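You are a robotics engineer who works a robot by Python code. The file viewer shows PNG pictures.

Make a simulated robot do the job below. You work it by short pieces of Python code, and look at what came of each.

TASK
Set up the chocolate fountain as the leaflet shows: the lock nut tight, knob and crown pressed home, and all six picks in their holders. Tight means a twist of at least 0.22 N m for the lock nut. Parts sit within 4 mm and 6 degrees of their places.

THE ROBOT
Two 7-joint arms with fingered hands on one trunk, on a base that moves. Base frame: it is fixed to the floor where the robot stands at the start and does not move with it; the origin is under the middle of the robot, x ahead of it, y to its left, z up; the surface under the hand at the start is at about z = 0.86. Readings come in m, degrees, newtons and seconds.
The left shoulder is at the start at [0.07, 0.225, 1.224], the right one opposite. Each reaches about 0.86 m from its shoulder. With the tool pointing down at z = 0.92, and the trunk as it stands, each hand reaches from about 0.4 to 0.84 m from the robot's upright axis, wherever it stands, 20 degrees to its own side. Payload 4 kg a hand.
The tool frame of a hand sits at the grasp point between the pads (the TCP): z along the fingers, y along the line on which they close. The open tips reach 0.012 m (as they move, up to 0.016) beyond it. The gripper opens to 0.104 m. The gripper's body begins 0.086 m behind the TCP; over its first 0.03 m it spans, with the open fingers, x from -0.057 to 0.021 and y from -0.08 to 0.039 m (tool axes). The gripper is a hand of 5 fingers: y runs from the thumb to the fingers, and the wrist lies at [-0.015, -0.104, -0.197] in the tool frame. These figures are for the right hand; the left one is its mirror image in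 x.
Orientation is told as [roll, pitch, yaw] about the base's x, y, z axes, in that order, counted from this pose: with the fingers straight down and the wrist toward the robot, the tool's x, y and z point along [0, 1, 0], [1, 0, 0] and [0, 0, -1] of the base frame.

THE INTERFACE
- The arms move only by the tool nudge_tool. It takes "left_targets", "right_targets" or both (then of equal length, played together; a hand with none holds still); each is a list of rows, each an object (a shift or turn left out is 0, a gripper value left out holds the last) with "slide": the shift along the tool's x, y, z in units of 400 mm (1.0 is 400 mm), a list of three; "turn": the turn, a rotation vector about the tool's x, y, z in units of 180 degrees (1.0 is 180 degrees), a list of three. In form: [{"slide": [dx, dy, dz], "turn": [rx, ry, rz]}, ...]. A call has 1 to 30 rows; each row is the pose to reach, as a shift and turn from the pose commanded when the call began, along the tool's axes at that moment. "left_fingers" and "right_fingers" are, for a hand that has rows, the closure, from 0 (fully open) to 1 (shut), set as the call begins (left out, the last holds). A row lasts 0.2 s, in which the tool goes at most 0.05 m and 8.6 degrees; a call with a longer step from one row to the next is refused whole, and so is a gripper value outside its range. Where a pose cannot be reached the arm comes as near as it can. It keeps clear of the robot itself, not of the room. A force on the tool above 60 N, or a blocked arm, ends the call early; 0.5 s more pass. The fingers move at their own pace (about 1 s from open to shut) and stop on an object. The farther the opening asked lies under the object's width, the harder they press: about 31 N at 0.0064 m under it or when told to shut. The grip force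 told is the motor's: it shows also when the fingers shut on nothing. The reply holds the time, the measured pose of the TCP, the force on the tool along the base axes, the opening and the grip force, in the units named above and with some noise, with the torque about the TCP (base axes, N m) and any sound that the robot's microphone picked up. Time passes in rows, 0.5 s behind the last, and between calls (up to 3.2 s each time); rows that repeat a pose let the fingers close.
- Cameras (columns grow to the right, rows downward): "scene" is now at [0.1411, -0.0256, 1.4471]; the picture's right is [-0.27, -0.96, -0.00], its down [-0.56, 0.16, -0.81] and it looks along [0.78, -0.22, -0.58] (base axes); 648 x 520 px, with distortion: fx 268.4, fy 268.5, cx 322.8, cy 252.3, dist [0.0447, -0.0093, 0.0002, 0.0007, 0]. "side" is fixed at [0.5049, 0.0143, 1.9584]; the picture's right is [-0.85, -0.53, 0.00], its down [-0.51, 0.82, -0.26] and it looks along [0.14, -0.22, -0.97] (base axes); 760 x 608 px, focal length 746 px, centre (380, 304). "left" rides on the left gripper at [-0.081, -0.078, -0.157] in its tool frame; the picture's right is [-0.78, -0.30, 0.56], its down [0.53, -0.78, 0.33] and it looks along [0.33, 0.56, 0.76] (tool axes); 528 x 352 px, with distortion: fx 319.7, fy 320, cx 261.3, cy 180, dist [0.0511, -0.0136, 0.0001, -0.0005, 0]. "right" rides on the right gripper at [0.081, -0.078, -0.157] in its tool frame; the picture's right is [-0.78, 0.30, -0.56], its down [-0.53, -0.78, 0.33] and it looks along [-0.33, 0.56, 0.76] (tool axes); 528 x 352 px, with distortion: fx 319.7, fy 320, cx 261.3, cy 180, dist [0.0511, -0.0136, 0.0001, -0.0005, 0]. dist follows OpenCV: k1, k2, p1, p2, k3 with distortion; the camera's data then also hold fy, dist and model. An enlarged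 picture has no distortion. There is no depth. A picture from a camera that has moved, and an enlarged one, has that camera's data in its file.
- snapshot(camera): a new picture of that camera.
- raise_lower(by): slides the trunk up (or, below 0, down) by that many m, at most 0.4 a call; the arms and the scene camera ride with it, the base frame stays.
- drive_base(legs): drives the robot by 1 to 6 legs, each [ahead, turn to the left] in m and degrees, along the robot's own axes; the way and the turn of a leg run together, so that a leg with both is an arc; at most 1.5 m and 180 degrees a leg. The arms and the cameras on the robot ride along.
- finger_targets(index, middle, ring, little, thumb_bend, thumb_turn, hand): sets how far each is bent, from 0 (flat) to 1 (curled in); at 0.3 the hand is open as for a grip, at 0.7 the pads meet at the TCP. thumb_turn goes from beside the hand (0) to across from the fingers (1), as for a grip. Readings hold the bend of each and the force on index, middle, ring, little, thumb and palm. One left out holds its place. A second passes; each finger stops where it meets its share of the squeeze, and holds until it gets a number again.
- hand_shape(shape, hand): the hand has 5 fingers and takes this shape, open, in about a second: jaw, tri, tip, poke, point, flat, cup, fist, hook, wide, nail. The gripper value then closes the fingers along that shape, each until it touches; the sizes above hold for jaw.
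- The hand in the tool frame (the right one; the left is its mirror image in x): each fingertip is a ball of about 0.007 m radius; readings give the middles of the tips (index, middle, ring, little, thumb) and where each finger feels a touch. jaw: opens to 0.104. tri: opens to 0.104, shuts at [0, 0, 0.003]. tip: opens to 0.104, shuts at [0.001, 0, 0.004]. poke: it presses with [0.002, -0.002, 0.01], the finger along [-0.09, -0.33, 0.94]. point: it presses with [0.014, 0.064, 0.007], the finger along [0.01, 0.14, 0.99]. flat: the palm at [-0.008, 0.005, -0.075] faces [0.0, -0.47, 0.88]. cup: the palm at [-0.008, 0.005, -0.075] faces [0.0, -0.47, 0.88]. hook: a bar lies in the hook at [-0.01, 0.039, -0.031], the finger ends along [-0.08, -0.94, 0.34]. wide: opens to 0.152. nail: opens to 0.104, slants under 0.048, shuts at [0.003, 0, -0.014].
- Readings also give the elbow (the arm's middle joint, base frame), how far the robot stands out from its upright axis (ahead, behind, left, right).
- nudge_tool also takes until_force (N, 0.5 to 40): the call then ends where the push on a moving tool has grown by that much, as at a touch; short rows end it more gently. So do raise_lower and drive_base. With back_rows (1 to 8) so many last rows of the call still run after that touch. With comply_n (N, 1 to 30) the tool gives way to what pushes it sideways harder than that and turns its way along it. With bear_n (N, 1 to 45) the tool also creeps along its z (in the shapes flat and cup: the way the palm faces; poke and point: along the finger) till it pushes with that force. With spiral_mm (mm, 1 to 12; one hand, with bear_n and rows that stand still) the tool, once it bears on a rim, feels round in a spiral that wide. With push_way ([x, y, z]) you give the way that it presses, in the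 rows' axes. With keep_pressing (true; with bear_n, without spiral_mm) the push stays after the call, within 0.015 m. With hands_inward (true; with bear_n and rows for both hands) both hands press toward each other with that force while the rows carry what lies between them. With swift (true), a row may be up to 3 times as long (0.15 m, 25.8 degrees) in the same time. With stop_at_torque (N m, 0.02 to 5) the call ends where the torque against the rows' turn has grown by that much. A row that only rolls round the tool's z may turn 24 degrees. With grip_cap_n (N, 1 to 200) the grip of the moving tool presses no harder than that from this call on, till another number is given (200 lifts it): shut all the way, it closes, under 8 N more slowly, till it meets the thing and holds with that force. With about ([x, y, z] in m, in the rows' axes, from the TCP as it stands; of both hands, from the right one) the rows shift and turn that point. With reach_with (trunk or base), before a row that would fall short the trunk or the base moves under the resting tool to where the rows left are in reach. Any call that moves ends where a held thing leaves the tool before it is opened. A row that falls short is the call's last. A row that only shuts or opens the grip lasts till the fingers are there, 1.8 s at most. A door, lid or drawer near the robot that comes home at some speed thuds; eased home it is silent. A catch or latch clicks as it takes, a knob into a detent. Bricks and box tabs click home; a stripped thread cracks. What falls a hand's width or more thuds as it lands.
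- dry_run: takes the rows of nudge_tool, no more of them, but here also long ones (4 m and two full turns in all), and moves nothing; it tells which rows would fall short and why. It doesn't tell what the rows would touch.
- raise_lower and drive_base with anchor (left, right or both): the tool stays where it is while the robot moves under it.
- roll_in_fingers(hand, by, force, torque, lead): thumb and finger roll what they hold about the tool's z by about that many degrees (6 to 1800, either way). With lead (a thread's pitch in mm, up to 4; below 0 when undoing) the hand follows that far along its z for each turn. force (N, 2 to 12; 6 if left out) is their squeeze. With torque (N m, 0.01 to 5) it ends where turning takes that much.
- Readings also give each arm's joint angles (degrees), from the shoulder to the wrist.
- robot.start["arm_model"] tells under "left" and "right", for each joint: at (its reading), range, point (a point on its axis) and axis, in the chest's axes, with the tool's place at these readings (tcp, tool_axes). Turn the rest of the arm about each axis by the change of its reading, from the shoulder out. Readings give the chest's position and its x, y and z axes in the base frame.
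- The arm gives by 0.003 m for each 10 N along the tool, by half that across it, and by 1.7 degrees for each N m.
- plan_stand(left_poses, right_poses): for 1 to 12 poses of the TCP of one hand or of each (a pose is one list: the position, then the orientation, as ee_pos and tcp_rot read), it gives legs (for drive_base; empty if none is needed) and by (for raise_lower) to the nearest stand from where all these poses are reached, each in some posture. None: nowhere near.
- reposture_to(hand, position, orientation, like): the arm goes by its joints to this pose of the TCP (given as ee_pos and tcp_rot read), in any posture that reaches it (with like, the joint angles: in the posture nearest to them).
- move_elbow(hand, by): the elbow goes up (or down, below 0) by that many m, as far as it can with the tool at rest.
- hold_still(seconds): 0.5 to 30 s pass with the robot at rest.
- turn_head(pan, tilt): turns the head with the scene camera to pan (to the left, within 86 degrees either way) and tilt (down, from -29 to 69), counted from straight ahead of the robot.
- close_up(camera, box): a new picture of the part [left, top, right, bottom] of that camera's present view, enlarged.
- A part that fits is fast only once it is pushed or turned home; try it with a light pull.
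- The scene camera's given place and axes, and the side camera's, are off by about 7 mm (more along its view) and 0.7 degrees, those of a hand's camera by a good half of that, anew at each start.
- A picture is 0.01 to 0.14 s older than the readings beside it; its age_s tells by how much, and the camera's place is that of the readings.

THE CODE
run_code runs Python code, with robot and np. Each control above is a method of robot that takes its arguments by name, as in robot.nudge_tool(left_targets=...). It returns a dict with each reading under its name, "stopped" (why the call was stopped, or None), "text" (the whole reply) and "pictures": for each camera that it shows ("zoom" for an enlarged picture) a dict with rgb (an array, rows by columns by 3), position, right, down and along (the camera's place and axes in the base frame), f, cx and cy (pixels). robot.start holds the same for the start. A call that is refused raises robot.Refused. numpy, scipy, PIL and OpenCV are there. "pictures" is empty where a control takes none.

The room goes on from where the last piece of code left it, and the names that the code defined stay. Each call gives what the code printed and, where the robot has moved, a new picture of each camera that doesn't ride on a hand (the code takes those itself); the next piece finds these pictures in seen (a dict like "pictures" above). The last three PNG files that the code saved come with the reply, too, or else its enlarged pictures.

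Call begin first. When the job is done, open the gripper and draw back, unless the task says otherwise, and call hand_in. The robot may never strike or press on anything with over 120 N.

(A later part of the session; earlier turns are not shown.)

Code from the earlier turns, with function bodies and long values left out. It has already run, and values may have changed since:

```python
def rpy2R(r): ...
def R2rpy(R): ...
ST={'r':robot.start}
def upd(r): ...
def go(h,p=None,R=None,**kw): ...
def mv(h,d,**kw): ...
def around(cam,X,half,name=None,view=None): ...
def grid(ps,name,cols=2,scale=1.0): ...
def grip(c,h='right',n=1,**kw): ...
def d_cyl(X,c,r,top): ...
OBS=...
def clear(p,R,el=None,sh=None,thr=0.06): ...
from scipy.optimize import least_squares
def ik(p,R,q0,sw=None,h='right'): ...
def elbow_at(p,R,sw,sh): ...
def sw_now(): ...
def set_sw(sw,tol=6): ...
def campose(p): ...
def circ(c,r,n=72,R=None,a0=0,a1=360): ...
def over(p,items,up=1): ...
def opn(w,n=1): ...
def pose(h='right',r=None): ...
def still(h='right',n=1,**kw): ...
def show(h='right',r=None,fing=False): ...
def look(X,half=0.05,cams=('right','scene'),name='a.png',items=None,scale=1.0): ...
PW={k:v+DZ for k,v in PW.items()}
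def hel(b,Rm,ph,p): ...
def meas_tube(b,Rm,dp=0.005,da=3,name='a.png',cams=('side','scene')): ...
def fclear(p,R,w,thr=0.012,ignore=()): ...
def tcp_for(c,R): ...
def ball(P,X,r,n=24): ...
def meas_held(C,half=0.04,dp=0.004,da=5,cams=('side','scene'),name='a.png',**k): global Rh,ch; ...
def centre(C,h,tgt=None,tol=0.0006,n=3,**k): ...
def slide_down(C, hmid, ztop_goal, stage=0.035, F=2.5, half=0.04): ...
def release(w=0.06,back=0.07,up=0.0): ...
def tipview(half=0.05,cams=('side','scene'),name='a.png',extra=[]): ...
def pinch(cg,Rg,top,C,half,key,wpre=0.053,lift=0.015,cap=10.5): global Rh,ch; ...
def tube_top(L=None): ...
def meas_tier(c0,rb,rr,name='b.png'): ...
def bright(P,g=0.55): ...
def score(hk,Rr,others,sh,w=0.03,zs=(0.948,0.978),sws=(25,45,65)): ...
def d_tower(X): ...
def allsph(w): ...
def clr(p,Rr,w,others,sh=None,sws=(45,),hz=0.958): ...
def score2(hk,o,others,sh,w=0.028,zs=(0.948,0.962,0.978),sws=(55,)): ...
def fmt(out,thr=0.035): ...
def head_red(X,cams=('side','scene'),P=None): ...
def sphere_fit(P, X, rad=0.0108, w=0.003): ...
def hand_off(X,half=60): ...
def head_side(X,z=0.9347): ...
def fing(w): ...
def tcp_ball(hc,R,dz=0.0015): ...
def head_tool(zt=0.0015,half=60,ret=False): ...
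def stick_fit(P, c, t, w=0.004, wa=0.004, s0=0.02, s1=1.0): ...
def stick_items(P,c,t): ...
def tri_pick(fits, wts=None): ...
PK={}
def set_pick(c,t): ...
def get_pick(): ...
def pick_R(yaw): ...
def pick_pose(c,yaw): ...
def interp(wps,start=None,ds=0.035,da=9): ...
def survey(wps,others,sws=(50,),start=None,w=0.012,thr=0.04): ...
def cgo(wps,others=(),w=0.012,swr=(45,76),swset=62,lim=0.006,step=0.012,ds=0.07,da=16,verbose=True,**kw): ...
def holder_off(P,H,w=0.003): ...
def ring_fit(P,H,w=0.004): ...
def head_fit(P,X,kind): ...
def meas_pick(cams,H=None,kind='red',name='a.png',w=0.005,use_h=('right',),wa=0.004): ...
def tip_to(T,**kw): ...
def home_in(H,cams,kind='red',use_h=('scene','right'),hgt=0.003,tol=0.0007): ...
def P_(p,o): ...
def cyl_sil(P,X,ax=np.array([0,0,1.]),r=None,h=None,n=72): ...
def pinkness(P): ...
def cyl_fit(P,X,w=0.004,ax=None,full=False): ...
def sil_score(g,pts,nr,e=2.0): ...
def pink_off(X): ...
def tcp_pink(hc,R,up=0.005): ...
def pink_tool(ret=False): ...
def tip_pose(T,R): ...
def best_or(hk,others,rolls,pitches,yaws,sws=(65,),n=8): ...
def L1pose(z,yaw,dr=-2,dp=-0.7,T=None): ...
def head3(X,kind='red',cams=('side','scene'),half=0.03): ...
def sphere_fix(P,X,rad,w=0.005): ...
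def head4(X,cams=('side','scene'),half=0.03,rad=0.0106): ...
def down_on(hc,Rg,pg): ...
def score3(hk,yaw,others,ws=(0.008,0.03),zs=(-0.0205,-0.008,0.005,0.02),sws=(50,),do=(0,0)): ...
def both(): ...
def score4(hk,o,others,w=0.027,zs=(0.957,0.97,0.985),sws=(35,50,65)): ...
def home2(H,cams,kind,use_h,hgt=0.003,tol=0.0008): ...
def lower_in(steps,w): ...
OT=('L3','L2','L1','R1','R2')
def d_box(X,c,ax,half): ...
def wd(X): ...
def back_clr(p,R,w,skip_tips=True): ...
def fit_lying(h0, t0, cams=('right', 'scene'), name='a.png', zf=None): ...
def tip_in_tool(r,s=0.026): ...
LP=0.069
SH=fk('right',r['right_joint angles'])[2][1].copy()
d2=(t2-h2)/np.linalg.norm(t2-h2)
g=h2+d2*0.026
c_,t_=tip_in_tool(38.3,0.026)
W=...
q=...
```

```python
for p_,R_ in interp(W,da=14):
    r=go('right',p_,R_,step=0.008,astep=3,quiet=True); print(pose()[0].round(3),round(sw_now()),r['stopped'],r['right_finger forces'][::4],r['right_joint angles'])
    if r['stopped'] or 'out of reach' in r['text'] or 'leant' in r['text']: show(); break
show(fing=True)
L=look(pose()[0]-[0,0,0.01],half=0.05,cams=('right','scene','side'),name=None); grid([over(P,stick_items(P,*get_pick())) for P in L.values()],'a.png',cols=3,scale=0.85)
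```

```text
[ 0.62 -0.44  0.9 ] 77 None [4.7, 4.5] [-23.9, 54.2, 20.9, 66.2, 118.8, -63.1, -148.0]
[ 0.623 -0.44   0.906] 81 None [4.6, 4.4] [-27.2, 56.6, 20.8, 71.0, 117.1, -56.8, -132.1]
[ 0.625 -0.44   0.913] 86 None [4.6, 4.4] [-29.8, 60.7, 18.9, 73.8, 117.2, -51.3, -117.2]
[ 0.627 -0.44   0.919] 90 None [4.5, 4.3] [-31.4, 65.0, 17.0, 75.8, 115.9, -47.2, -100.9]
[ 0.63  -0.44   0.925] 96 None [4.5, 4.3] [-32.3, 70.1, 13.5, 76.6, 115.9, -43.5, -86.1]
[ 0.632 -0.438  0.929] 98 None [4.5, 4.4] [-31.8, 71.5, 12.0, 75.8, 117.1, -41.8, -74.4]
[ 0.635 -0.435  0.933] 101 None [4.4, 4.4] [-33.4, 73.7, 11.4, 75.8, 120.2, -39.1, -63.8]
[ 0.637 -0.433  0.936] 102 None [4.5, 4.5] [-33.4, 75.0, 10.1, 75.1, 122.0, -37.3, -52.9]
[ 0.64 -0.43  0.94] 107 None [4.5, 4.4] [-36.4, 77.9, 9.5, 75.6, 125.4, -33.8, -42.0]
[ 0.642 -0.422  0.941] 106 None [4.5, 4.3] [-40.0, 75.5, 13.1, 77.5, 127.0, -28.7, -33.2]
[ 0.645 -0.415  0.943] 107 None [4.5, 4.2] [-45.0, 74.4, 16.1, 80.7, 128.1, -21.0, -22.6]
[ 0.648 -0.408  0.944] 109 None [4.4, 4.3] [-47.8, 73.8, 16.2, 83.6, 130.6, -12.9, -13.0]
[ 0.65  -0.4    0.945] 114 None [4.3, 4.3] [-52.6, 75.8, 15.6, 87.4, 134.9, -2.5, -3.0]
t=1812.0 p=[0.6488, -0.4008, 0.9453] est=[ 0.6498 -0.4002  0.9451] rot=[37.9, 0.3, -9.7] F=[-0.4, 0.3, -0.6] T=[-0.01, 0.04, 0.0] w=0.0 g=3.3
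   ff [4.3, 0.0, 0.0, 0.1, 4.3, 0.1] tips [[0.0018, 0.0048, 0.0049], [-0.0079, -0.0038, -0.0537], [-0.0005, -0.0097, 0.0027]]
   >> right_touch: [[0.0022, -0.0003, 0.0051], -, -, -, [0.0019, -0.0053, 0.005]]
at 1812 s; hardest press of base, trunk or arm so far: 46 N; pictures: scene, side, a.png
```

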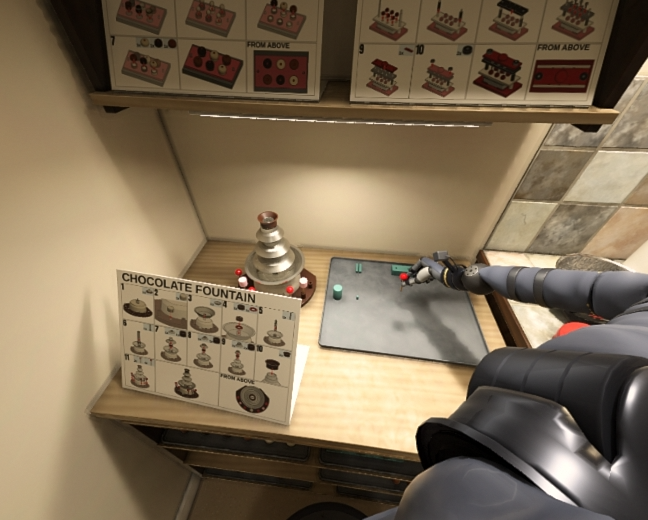

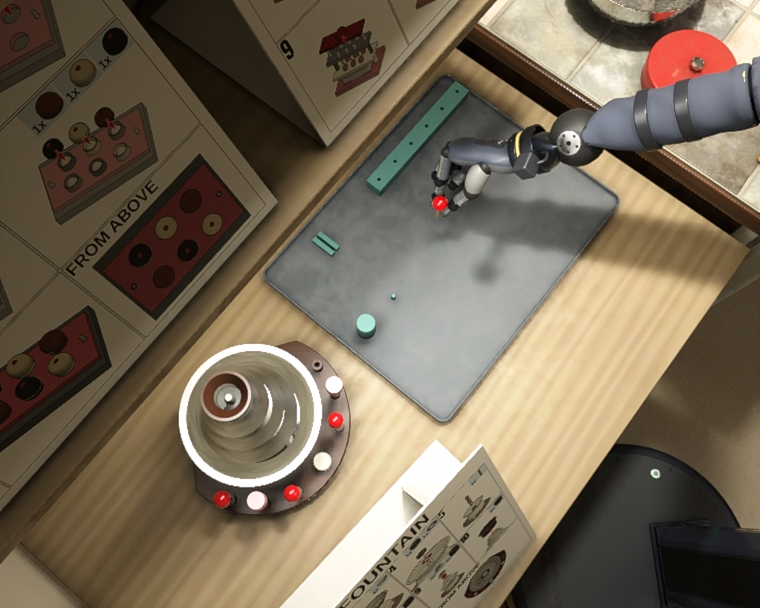

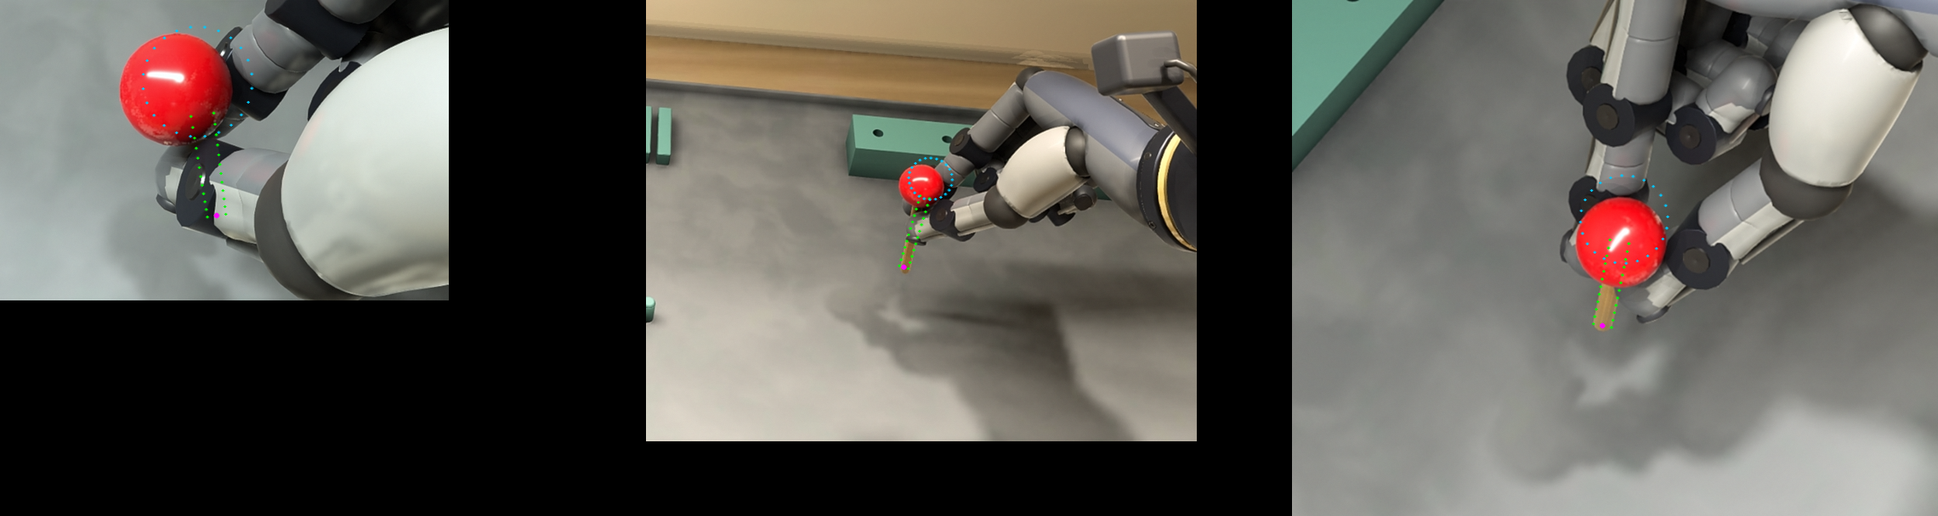

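```python
for i in range(5):
    if sw_now()<68: break
    r=upd(robot.move_elbow(hand='right',by=-0.04)); print(round(sw_now()),r['right_joint angles'],r['right_ee_pos'],r['right_finger forces'][::4])
def meas_last(name='a.png',w=0.005,H=None):
    c0,t0=get_pick(); A=np.zeros((3,3)); b=np.zeros(3); ims=[]; fits=[]; L={}
    for k,hp in (('right',100),('scene',30),('side',44)):
        P=around(k,c0 if k=='right' else (c0+t0)/2,hp); L[k]=P
        if k!='right':
            Y,q=sphere_fix(P,c0,0.0106,w=0.008); o=campose(P)[0]; v=(Y-o)/np.linalg.norm(Y-o); M=np.eye(3)-np.outer(v,v); A+=M; b+=M@o
    c=np.linalg.solve(A,b)
    for k in ('scene','side'):
        P=L[k]; cc,tt,q,n=stick_fit(P,c,t0,w=w,wa=0.004,s0=0.036); print('  ',k,round(q),tt-t0)
        if q>35: fits.append((P,cc,tt,q,n,None))
    def res(t):
        out=[0.5*(np.linalg.norm(c-t)-0.0692)]
        for P,cc,tt,q,n,_ in fits:
            o=campose(P)[0]; v=(tt-o)/np.linalg.norm(tt-o); out+=[(t-tt)@n,0.5*(t-tt)@np.cross(v,n)]
        return np.r_[out,0.02*(t-t0)]*1000
    t=least_squares(res,t0).x; set_pick(c,t)
    print('   head',c,'tip',t,'tilt',np.degrees((c-t)[:2]/LP).round(1),'len',round(np.linalg.norm(c-t),4),np.abs(res(t)).max().round(2))
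    if H is not None:
        for k in ('scene','side'): Hh,q=ring_fit(L[k],H); print('   holder',k,Hh-H,round(q,2))
        print('   tip-holder',t-H)
    if name: grid([over(P,stick_items(P,c,t)+([circ(H,0.0075,n=24)] if H is not None else [])) for P in L.values()],name,cols=3,scale=0.85)
    return c,t
c,t=meas_last(); print(PK,R2rpy(pick_R(-10)))
```

```text
103 [-45.2, 68.4, 17.1, 87.5, 92.6, -10.1, 31.5] [0.6499, -0.4003, 0.9452] [4.3, 4.1]
90 [-38.7, 60.4, 20.4, 87.2, 84.9, -18.8, 30.3] [0.6507, -0.3999, 0.9446] [4.4, 4.2]
77 [-32.5, 52.2, 25.2, 87.3, 78.7, -28.1, 27.0] [0.6508, -0.3998, 0.9451] [4.3, 4.2]
65 [-26.9, 45.2, 29.8, 87.2, 73.5, -36.3, 23.0] [0.6508, -0.3996, 0.9451] [4.3, 4.2]
   scene 67 [-0.0009  0.0001 -0.0008]
   side 73 [-0.0002  0.0008 -0.0003]
   head [ 0.647  -0.3912  0.9665] tip [ 0.6484 -0.3971  0.8974] tilt [-1.2  4.9] len 0.0693 0.18
{'c': array([ 0.0197, -0.0043, -0.0117]), 't': array([-0.0271, -0.0018,  0.0392]), 'held': True} [ 42.6018   2.0636 -10.    ]
at 1816 s; hardest press of base, trunk or arm so far: 46 N; pictures: scene, side, a.png
```

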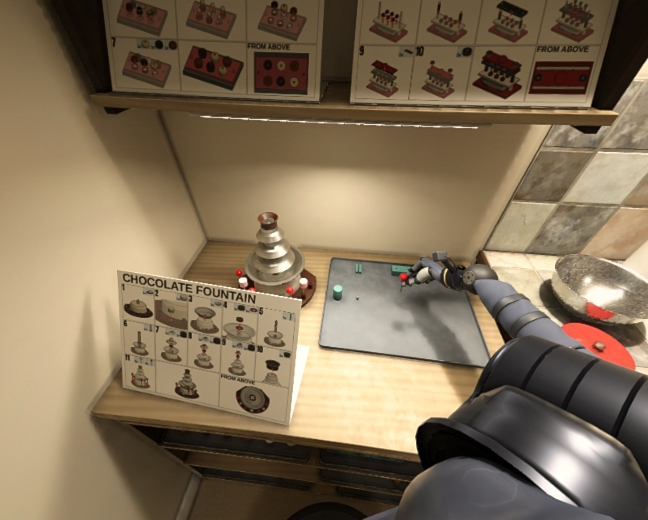

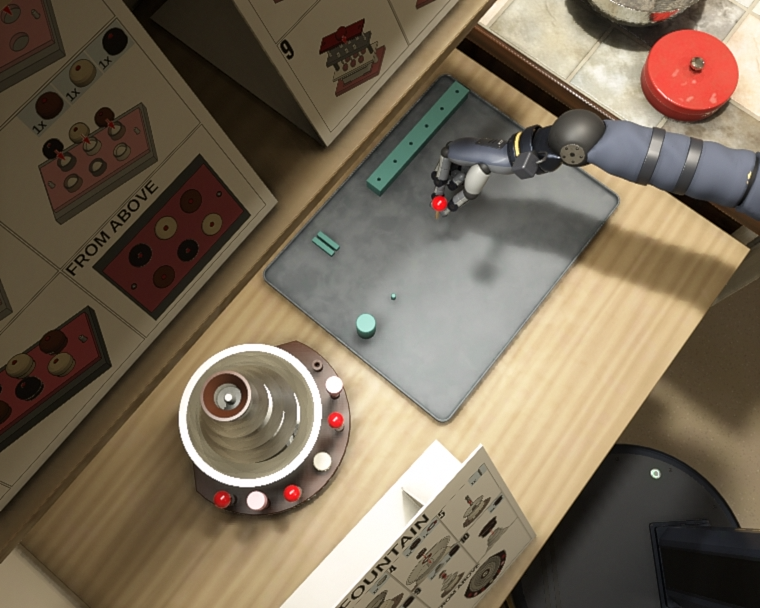

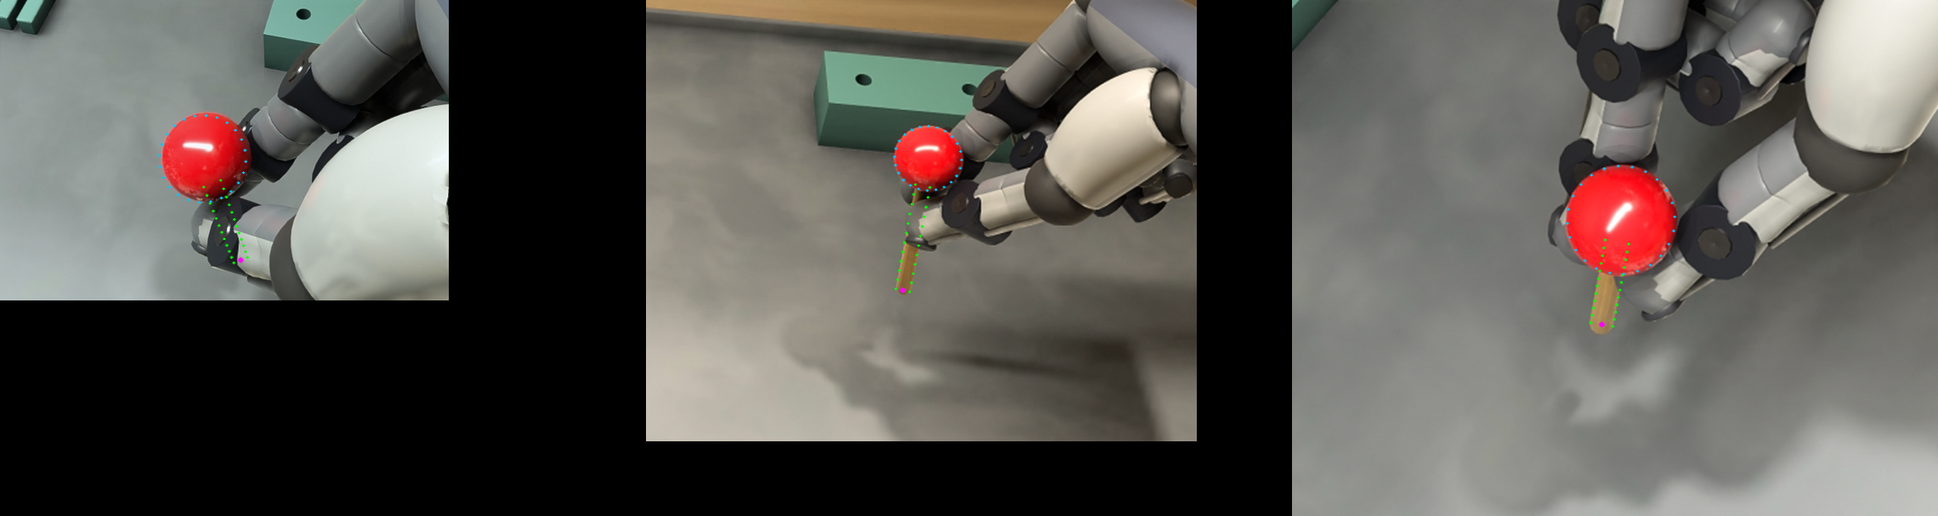

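```python
H=PW['R3']; R10=pick_R(-10)
W=[pick_pose((0.66,-0.34,1.005),-10),pick_pose((0.676,-0.17,1.005),-10),tip_pose(H+[-0.001,-0.005,0.03],R10),tip_pose(H+[0,-0.001,0.013],R10)]
q=ST['r']['right_joint angles']
for p_,R_ in interp(W+[tip_pose(H-[0,0,0.0205],R10)],ds=0.04):
    q,e=ik(p_,R_,q,sw=55); S_,N_,_=allsph(0.004); X=p_+S_[:,:3]@R_.T; d=d_cyl(X,(0.652,-0.198),0.013,0.91)-S_[:,3]
    print(p_.round(3),q.round(0),fmt(clr(p_,R_,0.004,OT,SH,(50,)),0.04),'peg',d.min().round(3),'ball',(d_tower((p_+R_@PK['c'])[None])[0]-0.0106).round(4))
cgo(W[:2],others=OT,w=0.004,swr=(42,80),swset=62,step=0.01)
cgo(W[2:],others=OT,w=0.004,swr=(42,80),swset=62,step=0.004,until_force=2); show(fing=True)
c,t=meas_last(H=H); print(PK,R2rpy(pick_R(-10)))
```

```text
[ 0.656 -0.374  0.964] [-21.  41.  32.  90.  68. -43.  26.] {} peg 0.159 ball [0.2654]
[ 0.662 -0.347  0.983] [-19.  43.  29.  92.  67. -44.  32.] {} peg 0.142 ball [0.241]
[ 0.665 -0.313  0.983] [-16.  43.  24.  94.  61. -42.  40.] {} peg 0.113 ball [0.2073]
[ 0.669 -0.279  0.983] [-13.  44.  18.  95.  54. -42.  48.] {} peg 0.088 ball [0.1737]
[ 0.672 -0.245  0.983] [ -9.  45.  12.  96.  48. -41.  55.] {} peg 0.07 ball [0.1403]
[ 0.675 -0.211  0.983] [ -4.  45.   5.  96.  42. -41.  63.] {} peg 0.063 ball [0.1073]
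[ 0.678 -0.177  0.983] [  2.  45.  -3.  95.  37. -42.  70.] {} peg 0.065 ball [0.0753]
[ 0.68  -0.149  0.98 ] [  6.  45.  -9.  94.  33. -42.  75.] {} peg 0.067 ball [0.0497]
[ 0.681 -0.122  0.978] [ 11.  44. -15.  93.  29. -42.  80.] {'tow': (0.0202, 'itip/bowl'), 'R2': (0.0313, 'ttip')} peg 0.065 ball [0.027]
[ 0.682 -0.118  0.961] [ 12.  43. -16.  90.  28. -40.  80.] {'tow': (0.0181, 'itip/bowl'), 'R2': (0.0254, 'ttip')} peg 0.05 ball [0.0126]
[ 0.682 -0.117  0.927] [ 12.  41. -18.  85.  26. -35.  80.] {'plate': (0.0162, 'itip'), 'R2': (0.0237, 'tIP')} peg 0.019 ball [0.0159]
[ 0.662 -0.347  0.983] 61 [4.3, 0.0] 4.0 {}
[ 0.668 -0.29   0.983] 55 [4.3, 0.0] 4.1 {}
[ 0.673 -0.234  0.983] 48 [4.3, 0.1] 4.1 {}
[ 0.678 -0.177  0.983] 40 [4.2, 0.1] 4.1 {}
[ 0.682 -0.122  0.978] 53 [4.1, 0.0] 3.9 {'tow': (0.02, 'itip/bowl'), 'R2': (0.0313, 'ttip')}
[ 0.683 -0.118  0.961] 52 [4.1, 0.0] 3.8 {'tow': (0.0181, 'itip/bowl'), 'R2': (0.0254, 'ttip')}
t=1830.5 p=[0.6828, -0.1176, 0.9601] est=[ 0.6825 -0.1177  0.9607] rot=[42.8, 2.0, -10.1] F=[0.7, -0.3, 0.1] T=[-0.02, -0.02, 0.05] w=0.0 g=2.6
   ff [4.1, 0.0, 0.0, 0.0, 3.8, 0.0] tips [[0.0011, 0.0049, 0.0038], [-0.0079, -0.0038, -0.0537], [-0.0005, -0.0097, 0.0027]]
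   >> right_touch: [[0.0017, -0.0001, 0.0047], -, -, -, [0.0021, -0.0055, 0.0054]]
   scene 53 [-0.0009  0.0006 -0.0008]
   side 33 [-0.001   0.0015 -0.0004]
   head [ 0.6795 -0.1109  0.982 ] tip [ 0.6792 -0.11    0.9128] tilt [ 0.3 -0.8] len 0.0692 0.02
   holder scene [0.0008 0.0001 0.    ] 0.63
   holder side [-0.0007  0.0004  0.    ] 0.5
   tip-holder [-0.001  -0.0004  0.0122]
{'c': array([ 0.0189, -0.0049, -0.0114]), 't': array([-0.0273, -0.0029,  0.04  ]), 'held': True} [ 41.9199   1.6526 -10.    ]
at 1831 s; hardest press of base, trunk or arm so far: 46 N; pictures: scene, side, a.png
```

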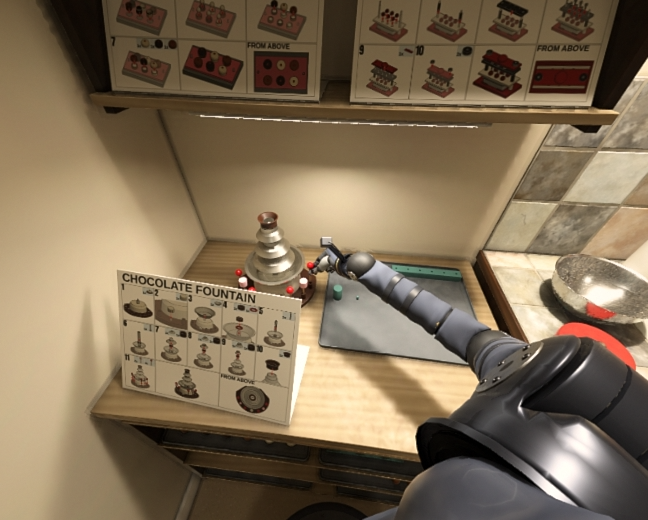

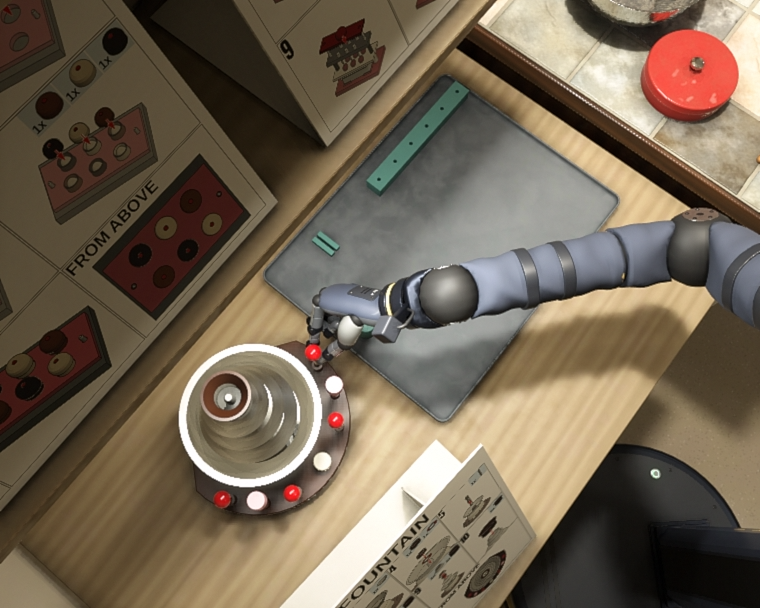

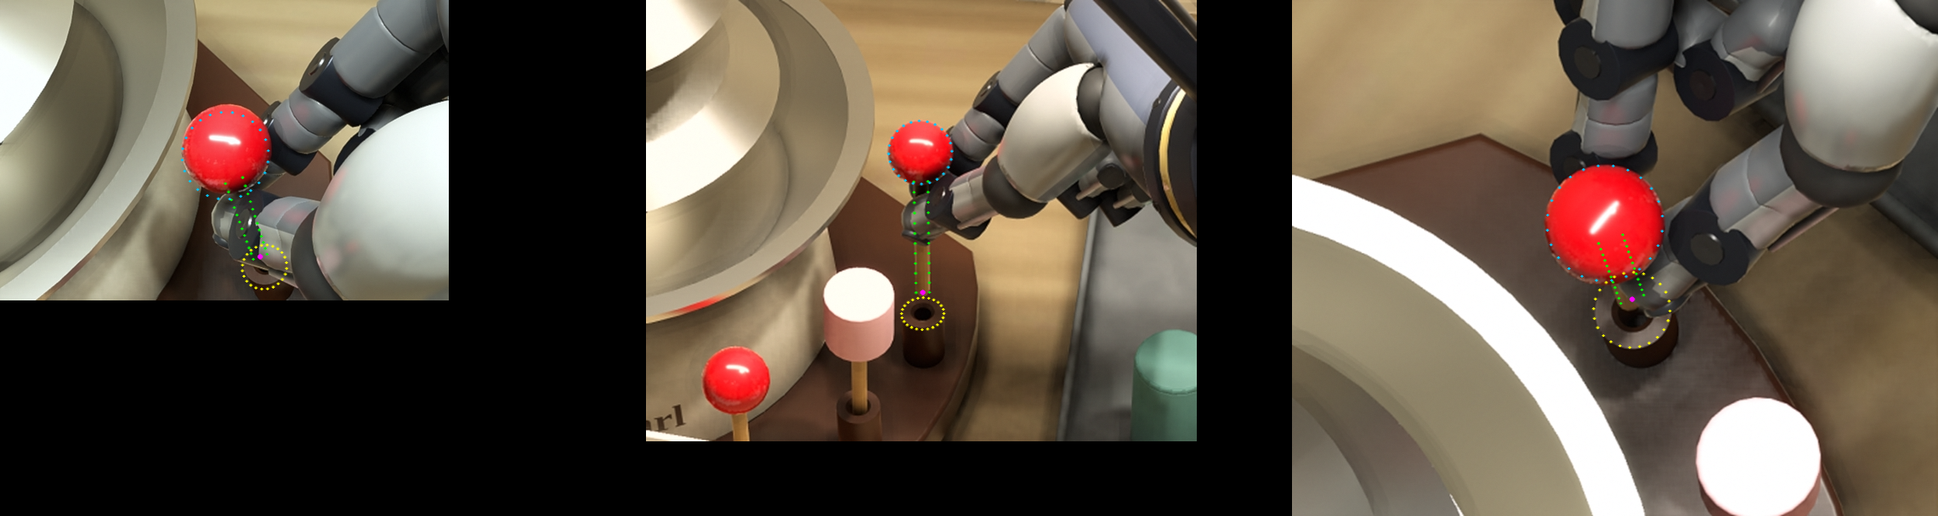

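```python
mv('right',[0.0007,0.0003,-0.009],step=0.002,quiet=True,until_force=2)
c,t=meas_last(H=H,w=0.003,name=None)
Ps=around('scene',H+[0,0,0.008],14); Pd=around('side',H+[0,0,0.008],20)
grid([over(Ps,[]),over(Pd,[])],'a.png',cols=2)
```

```text
scene 52 [-0.0003 -0.0001 -0.0002]
   side 33 [-0.0027  0.002  -0.0007]
   head [ 0.6801 -0.1107  0.9726] tip [ 0.6798 -0.1097  0.9034] tilt [ 0.2 -0.8] len 0.0692 0.01
   holder scene [0.0003 0.0002 0.    ] 0.52
   holder side [-0.0006  0.0004  0.    ] 0.38
   tip-holder [-0.0004 -0.0001  0.0028]
at 1832 s; hardest press of base, trunk or arm so far: 46 N; pictures: scene, side, a.png
```

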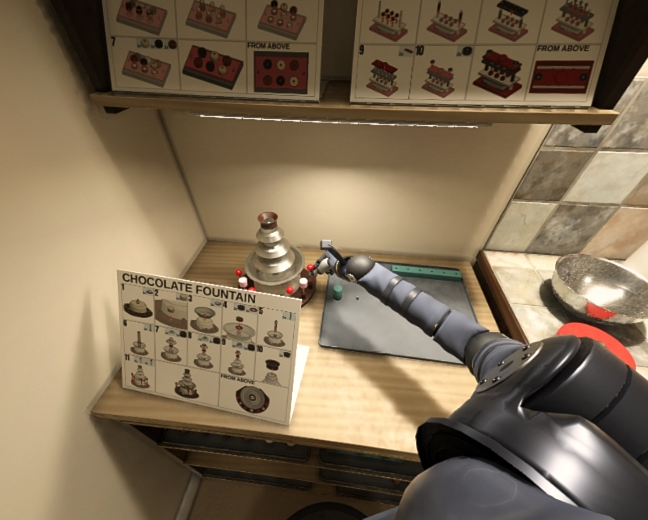

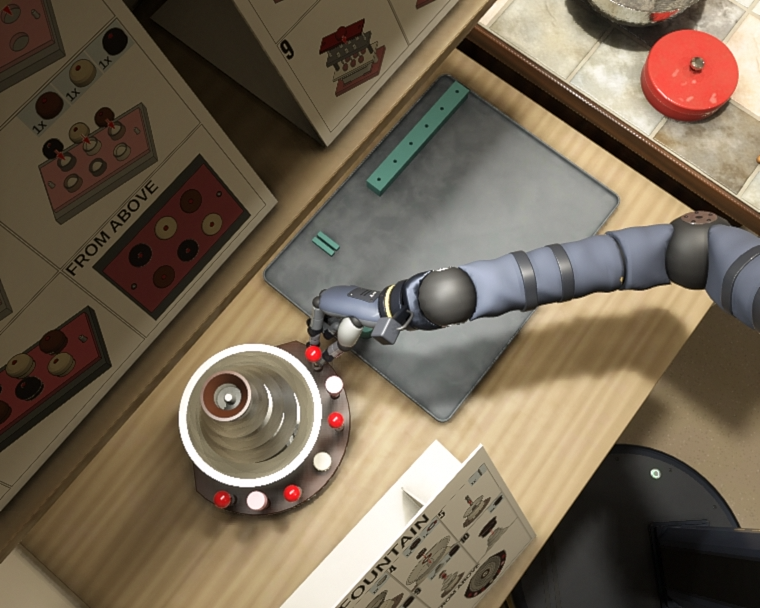

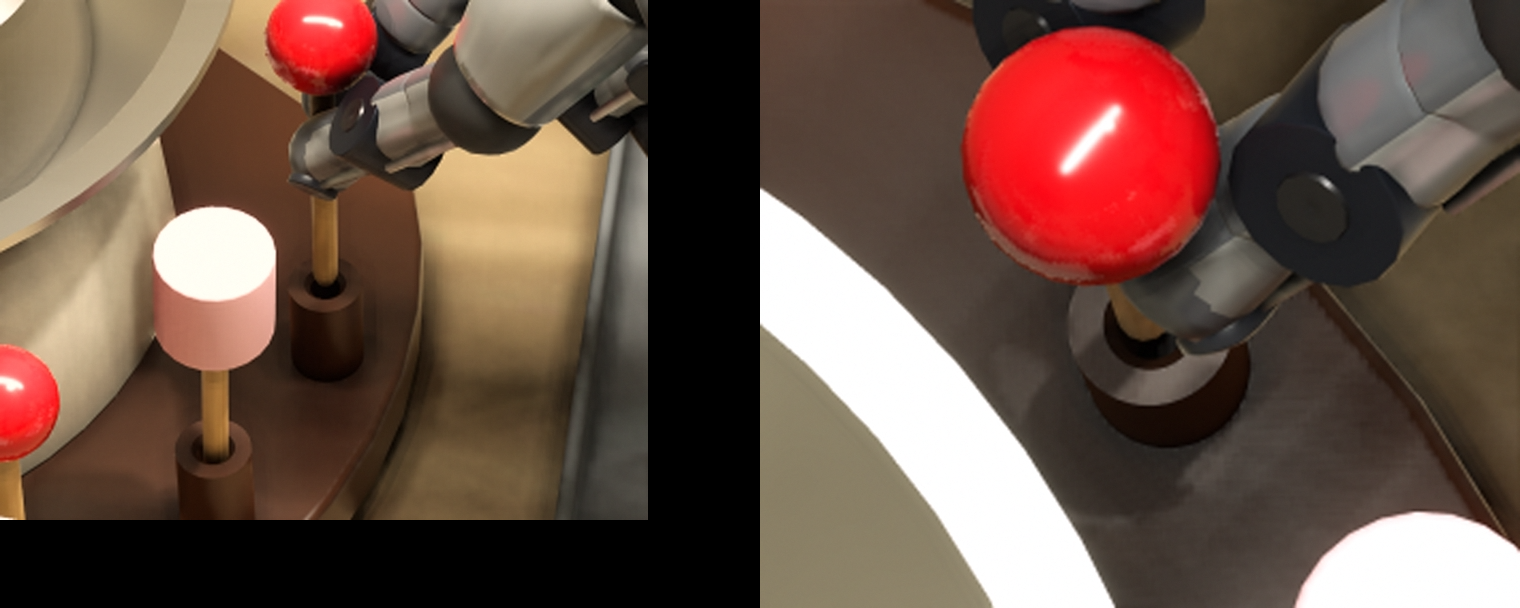

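```python
mv('right',[0,0,-0.007],step=0.001,quiet=True,until_force=1.5); r=still(n=3); print(get_pick()[1]-H,r['right_mean force'])
P1=around('scene',H+[0,0,0.015],18)
if np.linalg.norm(r['right_mean force'])<0.8: lower_in([0.005,0.005,0.004,0.002,0.001,0.001,0.001],0.004)
P2=around('scene',H+[0,0,0.015],18); grid([over(P1,[]),over(P2,[])],'a.png',cols=2); show(fing=True)
```

```text
[-0.0004  0.0001 -0.004 ] [0.18, -0.1, 0.23]
[-0.0003  0.     -0.009 ] [0.01, 0.14, 0.16] [4.1, 0.0, 0.0, 0.0, 4.0, 0.1] {'plate': (0.0288, 'itip'), 'tow': (0.0299, 'ttip/bowl'), 'R2': (0.0246, 'tIP')}
[-0.0003  0.0002 -0.0139] [-0.09, -0.43, -0.42] [4.1, 0.0, 0.0, 0.1, 3.9, 0.0] {'plate': (0.0238, 'itip'), 'R2': (0.0244, 'tIP')}
[-0.0003  0.0003 -0.0179] [0.04, -0.1, -0.08] [4.0, 0.1, 0.0, 0.1, 3.8, 0.1] {'plate': (0.0199, 'itip'), 'R2': (0.0244, 'tIP')}
[-0.0004  0.0003 -0.0199] [0.16, -0.33, 0.09] [4.1, 0.0, 0.1, 0.1, 3.8, 0.0] {'plate': (0.0179, 'itip'), 'R2': (0.0243, 'tIP')}
[-0.0005  0.0002 -0.0207] [-0.09, -1.85, 0.75] [0.0, 0.0, 0.0, 0.0, 0.0, 0.0] {'plate': (0.017, 'itip'), 'R2': (0.0243, 'tIP')}
t=1844.4 p=[0.6838, -0.1188, 0.927] est=[ 0.6831 -0.1171  0.9281] rot=[42.8, 2.0, -10.1] F=[-0.2, -2.6, -0.3] T=[0.0, -0.04, -0.03] w=0.0 g=3.4
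   ff [0.0, 0.0, 0.0, 0.0, 0.0, 0.0] tips [[0.0019, -0.0003, 0.003], [-0.0079, -0.0038, -0.0537], [0.0, -0.0071, 0.0033]]
   >> right_mean force: [-0.09, -1.85, 0.75]
at 1844 s; hardest press of base, trunk or arm so far: 46 N; pictures: scene, side, a.png
```

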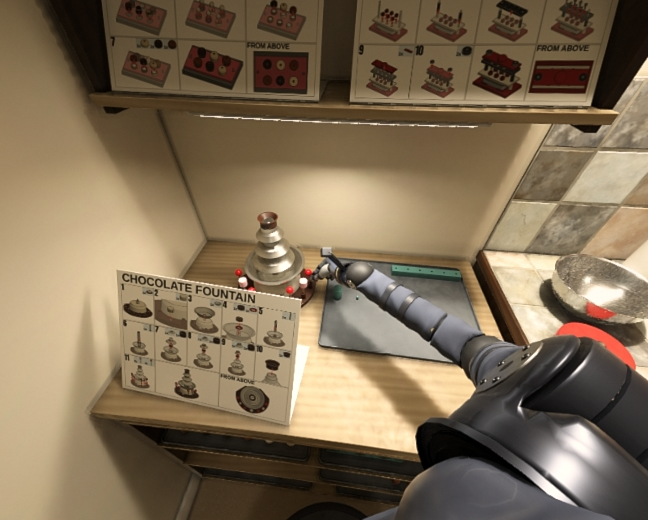

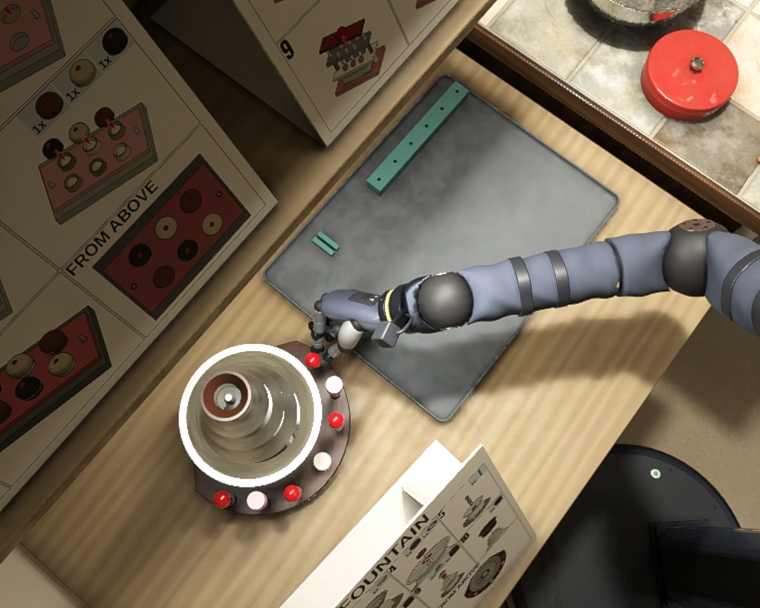

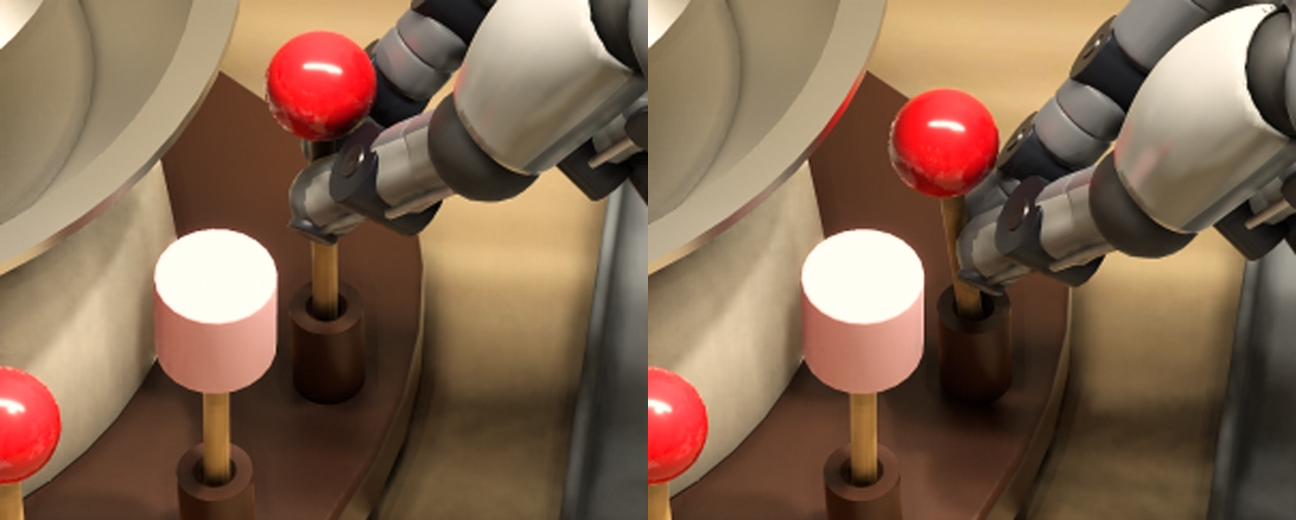

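```python
u=np.array([-0.174,-0.985,0])
r=mv('right',u*0.006,step=0.001,quiet=True); r=still(n=3); print(r['right_mean force'])
r=mv('right',u*0.014+[0,0,0.006],step=0.003,quiet=True); r=still(n=3); print(r['right_mean force']); PK['held']=False
X,qs,im=head4(H+[0,0,0.0495]); print(X,X-H,qs); grid(im,'a.png',cols=2)
```

```text
[-0.27, -0.13, -0.07]
[-0.31, -0.11, 0.2]
[ 0.6776 -0.1061  0.95  ] [-0.0026  0.0036  0.0494] [80, 44]
at 1850 s; hardest press of base, trunk or arm so far: 46 N; pictures: scene, side, a.png
```

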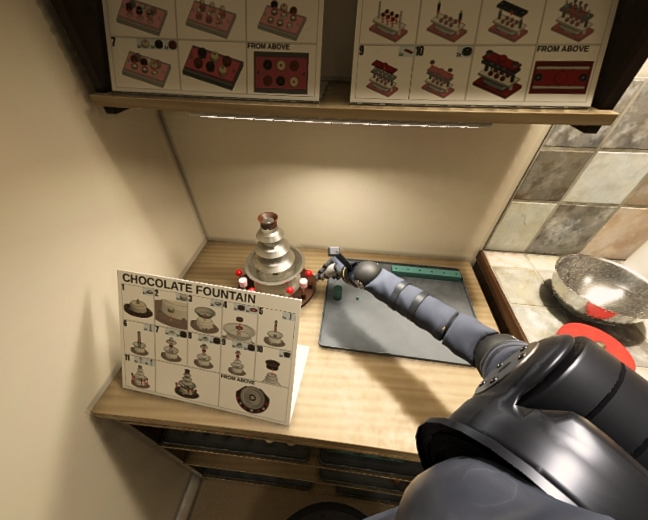

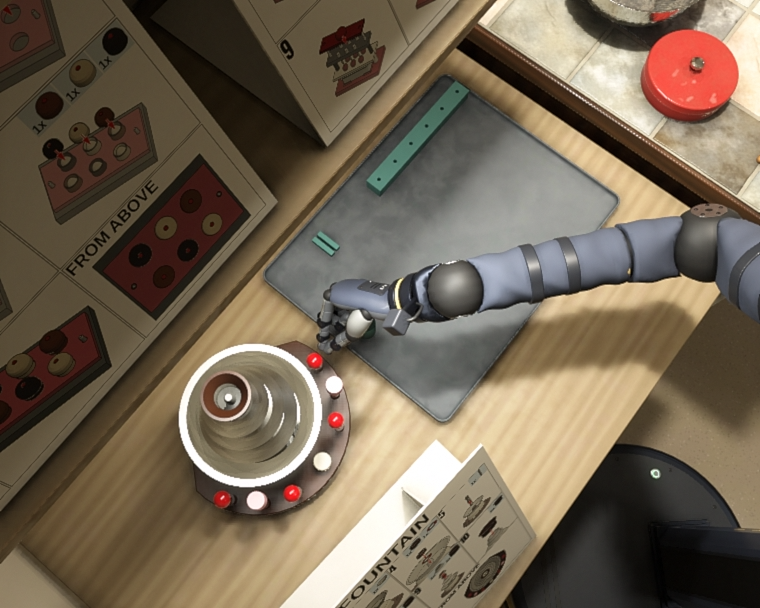

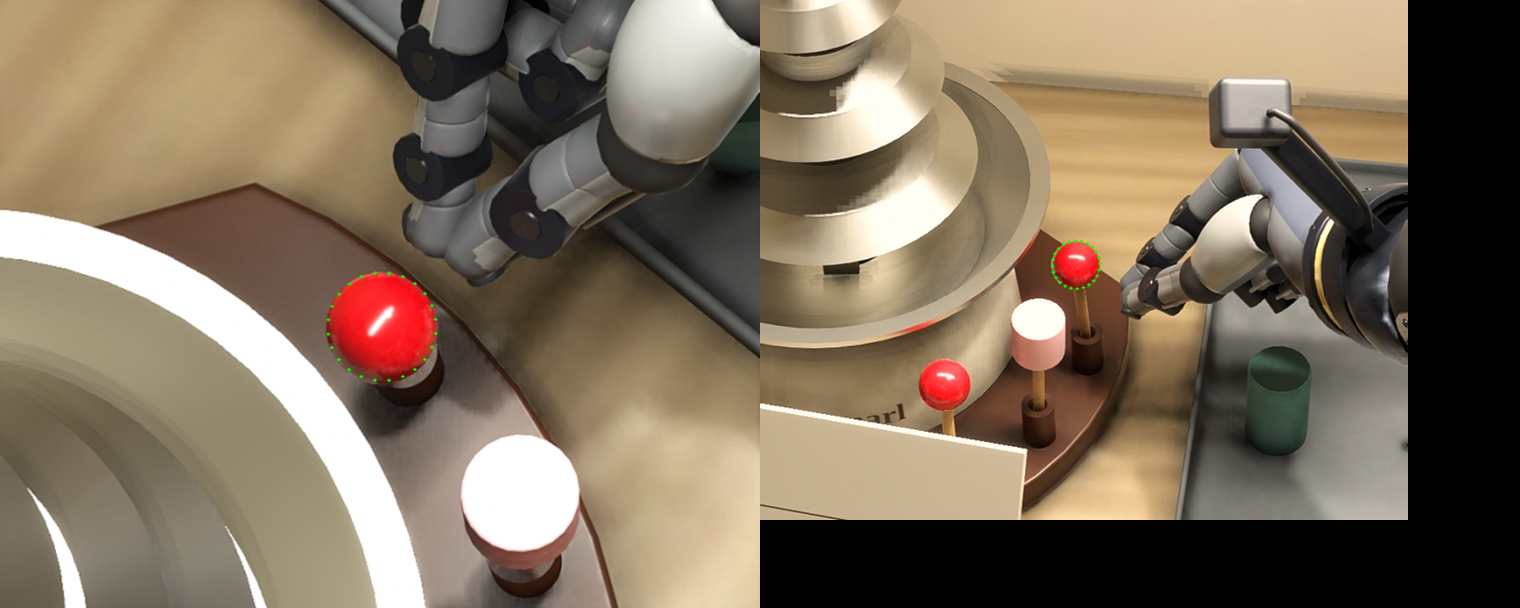

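```python
OT=('L3','L2','L1','R1','R2','R3'); OBS['pR3']=(PW['R3'][:2].copy(),0.015,0.961)
cgo([P_((0.675,-0.16,0.975),(40,2,-10)),P_((0.66,-0.30,1.01),(25,0,-10))],others=OT,w=0.004,swr=(35,80),swset=58,step=0.012)
for k in ('R3','R1','L1','L3'):
    X,qs,im=head4(PW[k]+[0,0,0.0495],half=0.02); print(k,X,(X-PW[k]).round(4),qs)
Pd=around('side',PW['R3']+[0,0,0.02],24); Ps=around('scene',PW['R3']+[0,0,0.02],18)
print(ring_fit(Ps,PW['R3'])[0]-PW['R3'], ring_fit(Ps,PW['R2'])[0]-PW['R2'])
Pk=around('side',PW['pin'],24); 
grid([over(P,[circ(PW['R3'],0.0075,n=24),ball(P,PW['R3']+[0,0,0.0495],0.0106)]) for P in (Pd,Ps)],'a.png',cols=2)
```

```text
[ 0.675 -0.16   0.975] 59 [0.0, 0.0] 0.0 {'R3': (0.0332, 'ttip')}
[ 0.67  -0.207  0.987] 67 [0.1, 0.0] 0.1 {}
[ 0.665 -0.253  0.998] 76 [0.0, 0.0] 0.0 {}
[ 0.66 -0.3   1.01] 85 [0.1, 0.0] 0.0 {}
R3 [ 0.6776 -0.1061  0.9499] [-0.0026  0.0035  0.0493] [79, 45]
R1 [ 0.6089 -0.0531  0.9497] [ 0.0018 -0.0007  0.0491] [82, 61]
L1 [0.606  0.0579 0.9504] [-0.0011  0.0032  0.0498] [82, 38]
L3 [0.68   0.1121 0.9501] [-0.0004 -0.0001  0.0495] [56, 45]
[0.0006 0.0001 0.    ] [0.0006 0.0001 0.    ]
at 1856 s; hardest press of base, trunk or arm so far: 46 N; pictures: scene, side, a.png
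```

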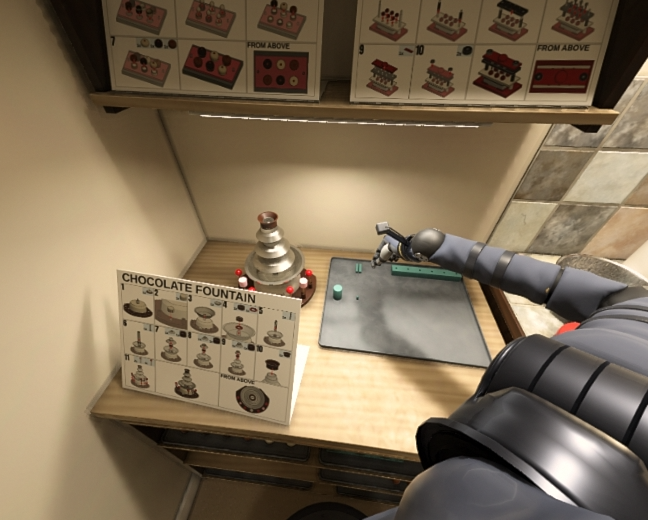

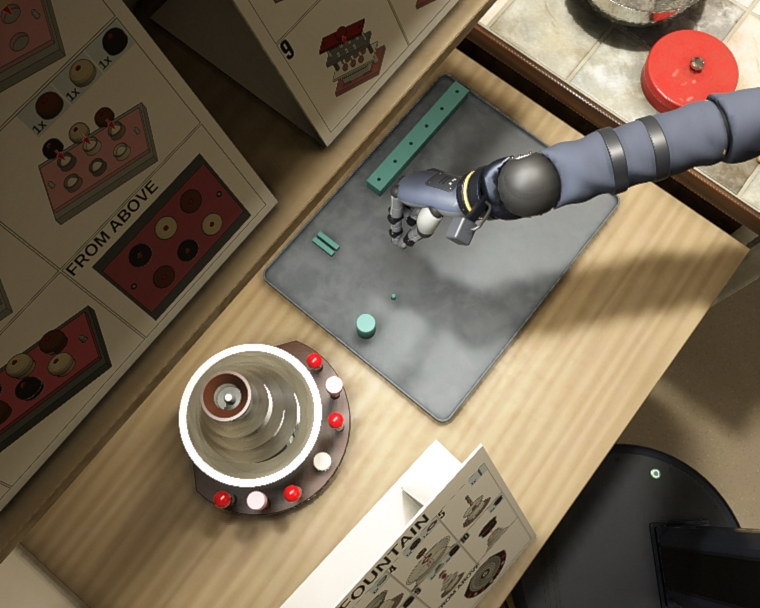

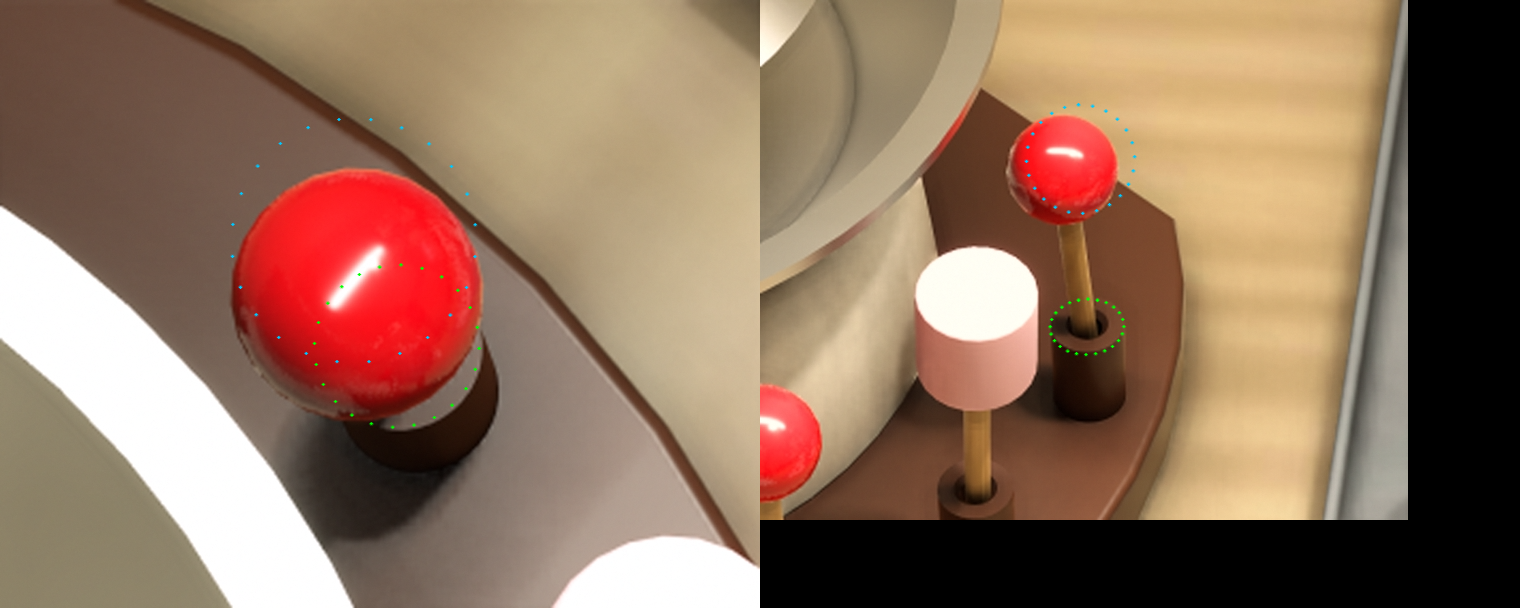

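```python
set_sw(60); print(sw_now()); opn(0.015)
Rs=rpy2R((41,1,-10)); gs=np.array([H[0]-0.0014,H[1]+0.002,0.9235]); ps=gs-Rs@np.array([-0.0005,-0.001,0.0025])
O5=('L3','L2','L1','R1','R2')
cgo([P_((0.67,-0.2,0.98),(38,1,-10)),(ps+u*0.03+[0,0,0.02],Rs)],others=O5,w=0.015,swr=(35,80),swset=58,step=0.01)
cgo([(ps+u*0.016+[0,0,0.002],Rs)],others=O5,w=0.015,swr=(35,80),swset=58,step=0.004,until_force=2); show(fing=True)
p,R=pose(); T=np.array(ST['r']['right_fingertips'])
L=look(gs,half=0.03,cams=('scene','side'),name=None); grid([over(P,[ball(P,p+R@T[0],0.007),ball(P,p+R@T[4],0.007),ball(P,gs,0.0025)]) for P in L.values()],'a.png',cols=2)
```

```text
61.25269944011567
[ 0.665 -0.25   0.995] 55 [0.0, 0.1] 0.0 {}
[ 0.67 -0.2   0.98] 49 [0.1, 0.1] 0.0 {}
[ 0.672 -0.169  0.963] 44 [0.1, 0.1] 0.1 {}
[ 0.674 -0.139  0.946] 39 [0.1, 0.0] 0.1 {'plate': (0.0348, 'itip'), 'R2': (0.032, 'ttip')}
[ 0.677 -0.125  0.928] 37 [0.0, 0.0] 0.1 {'plate': (0.0166, 'itip'), 'R2': (0.0215, 'ttip')}
t=1867.6 p=[0.6766, -0.1239, 0.9277] est=[ 0.6768 -0.1247  0.9277] rot=[40.8, 1.0, -9.8] F=[0.9, -1.1, 0.6] T=[-0.01, -0.03, 0.0] w=0.0121 g=0.0
   ff [0.0, 0.0, 0.1, 0.0, 0.1, 0.0] tips [[0.0016, 0.0138, 0.0041], [-0.0092, -0.0041, -0.0463], [-0.0001, -0.0157, 0.0032]]
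at 1868 s; hardest press of base, trunk or arm so far: 46 N; pictures: scene, side, a.png
```

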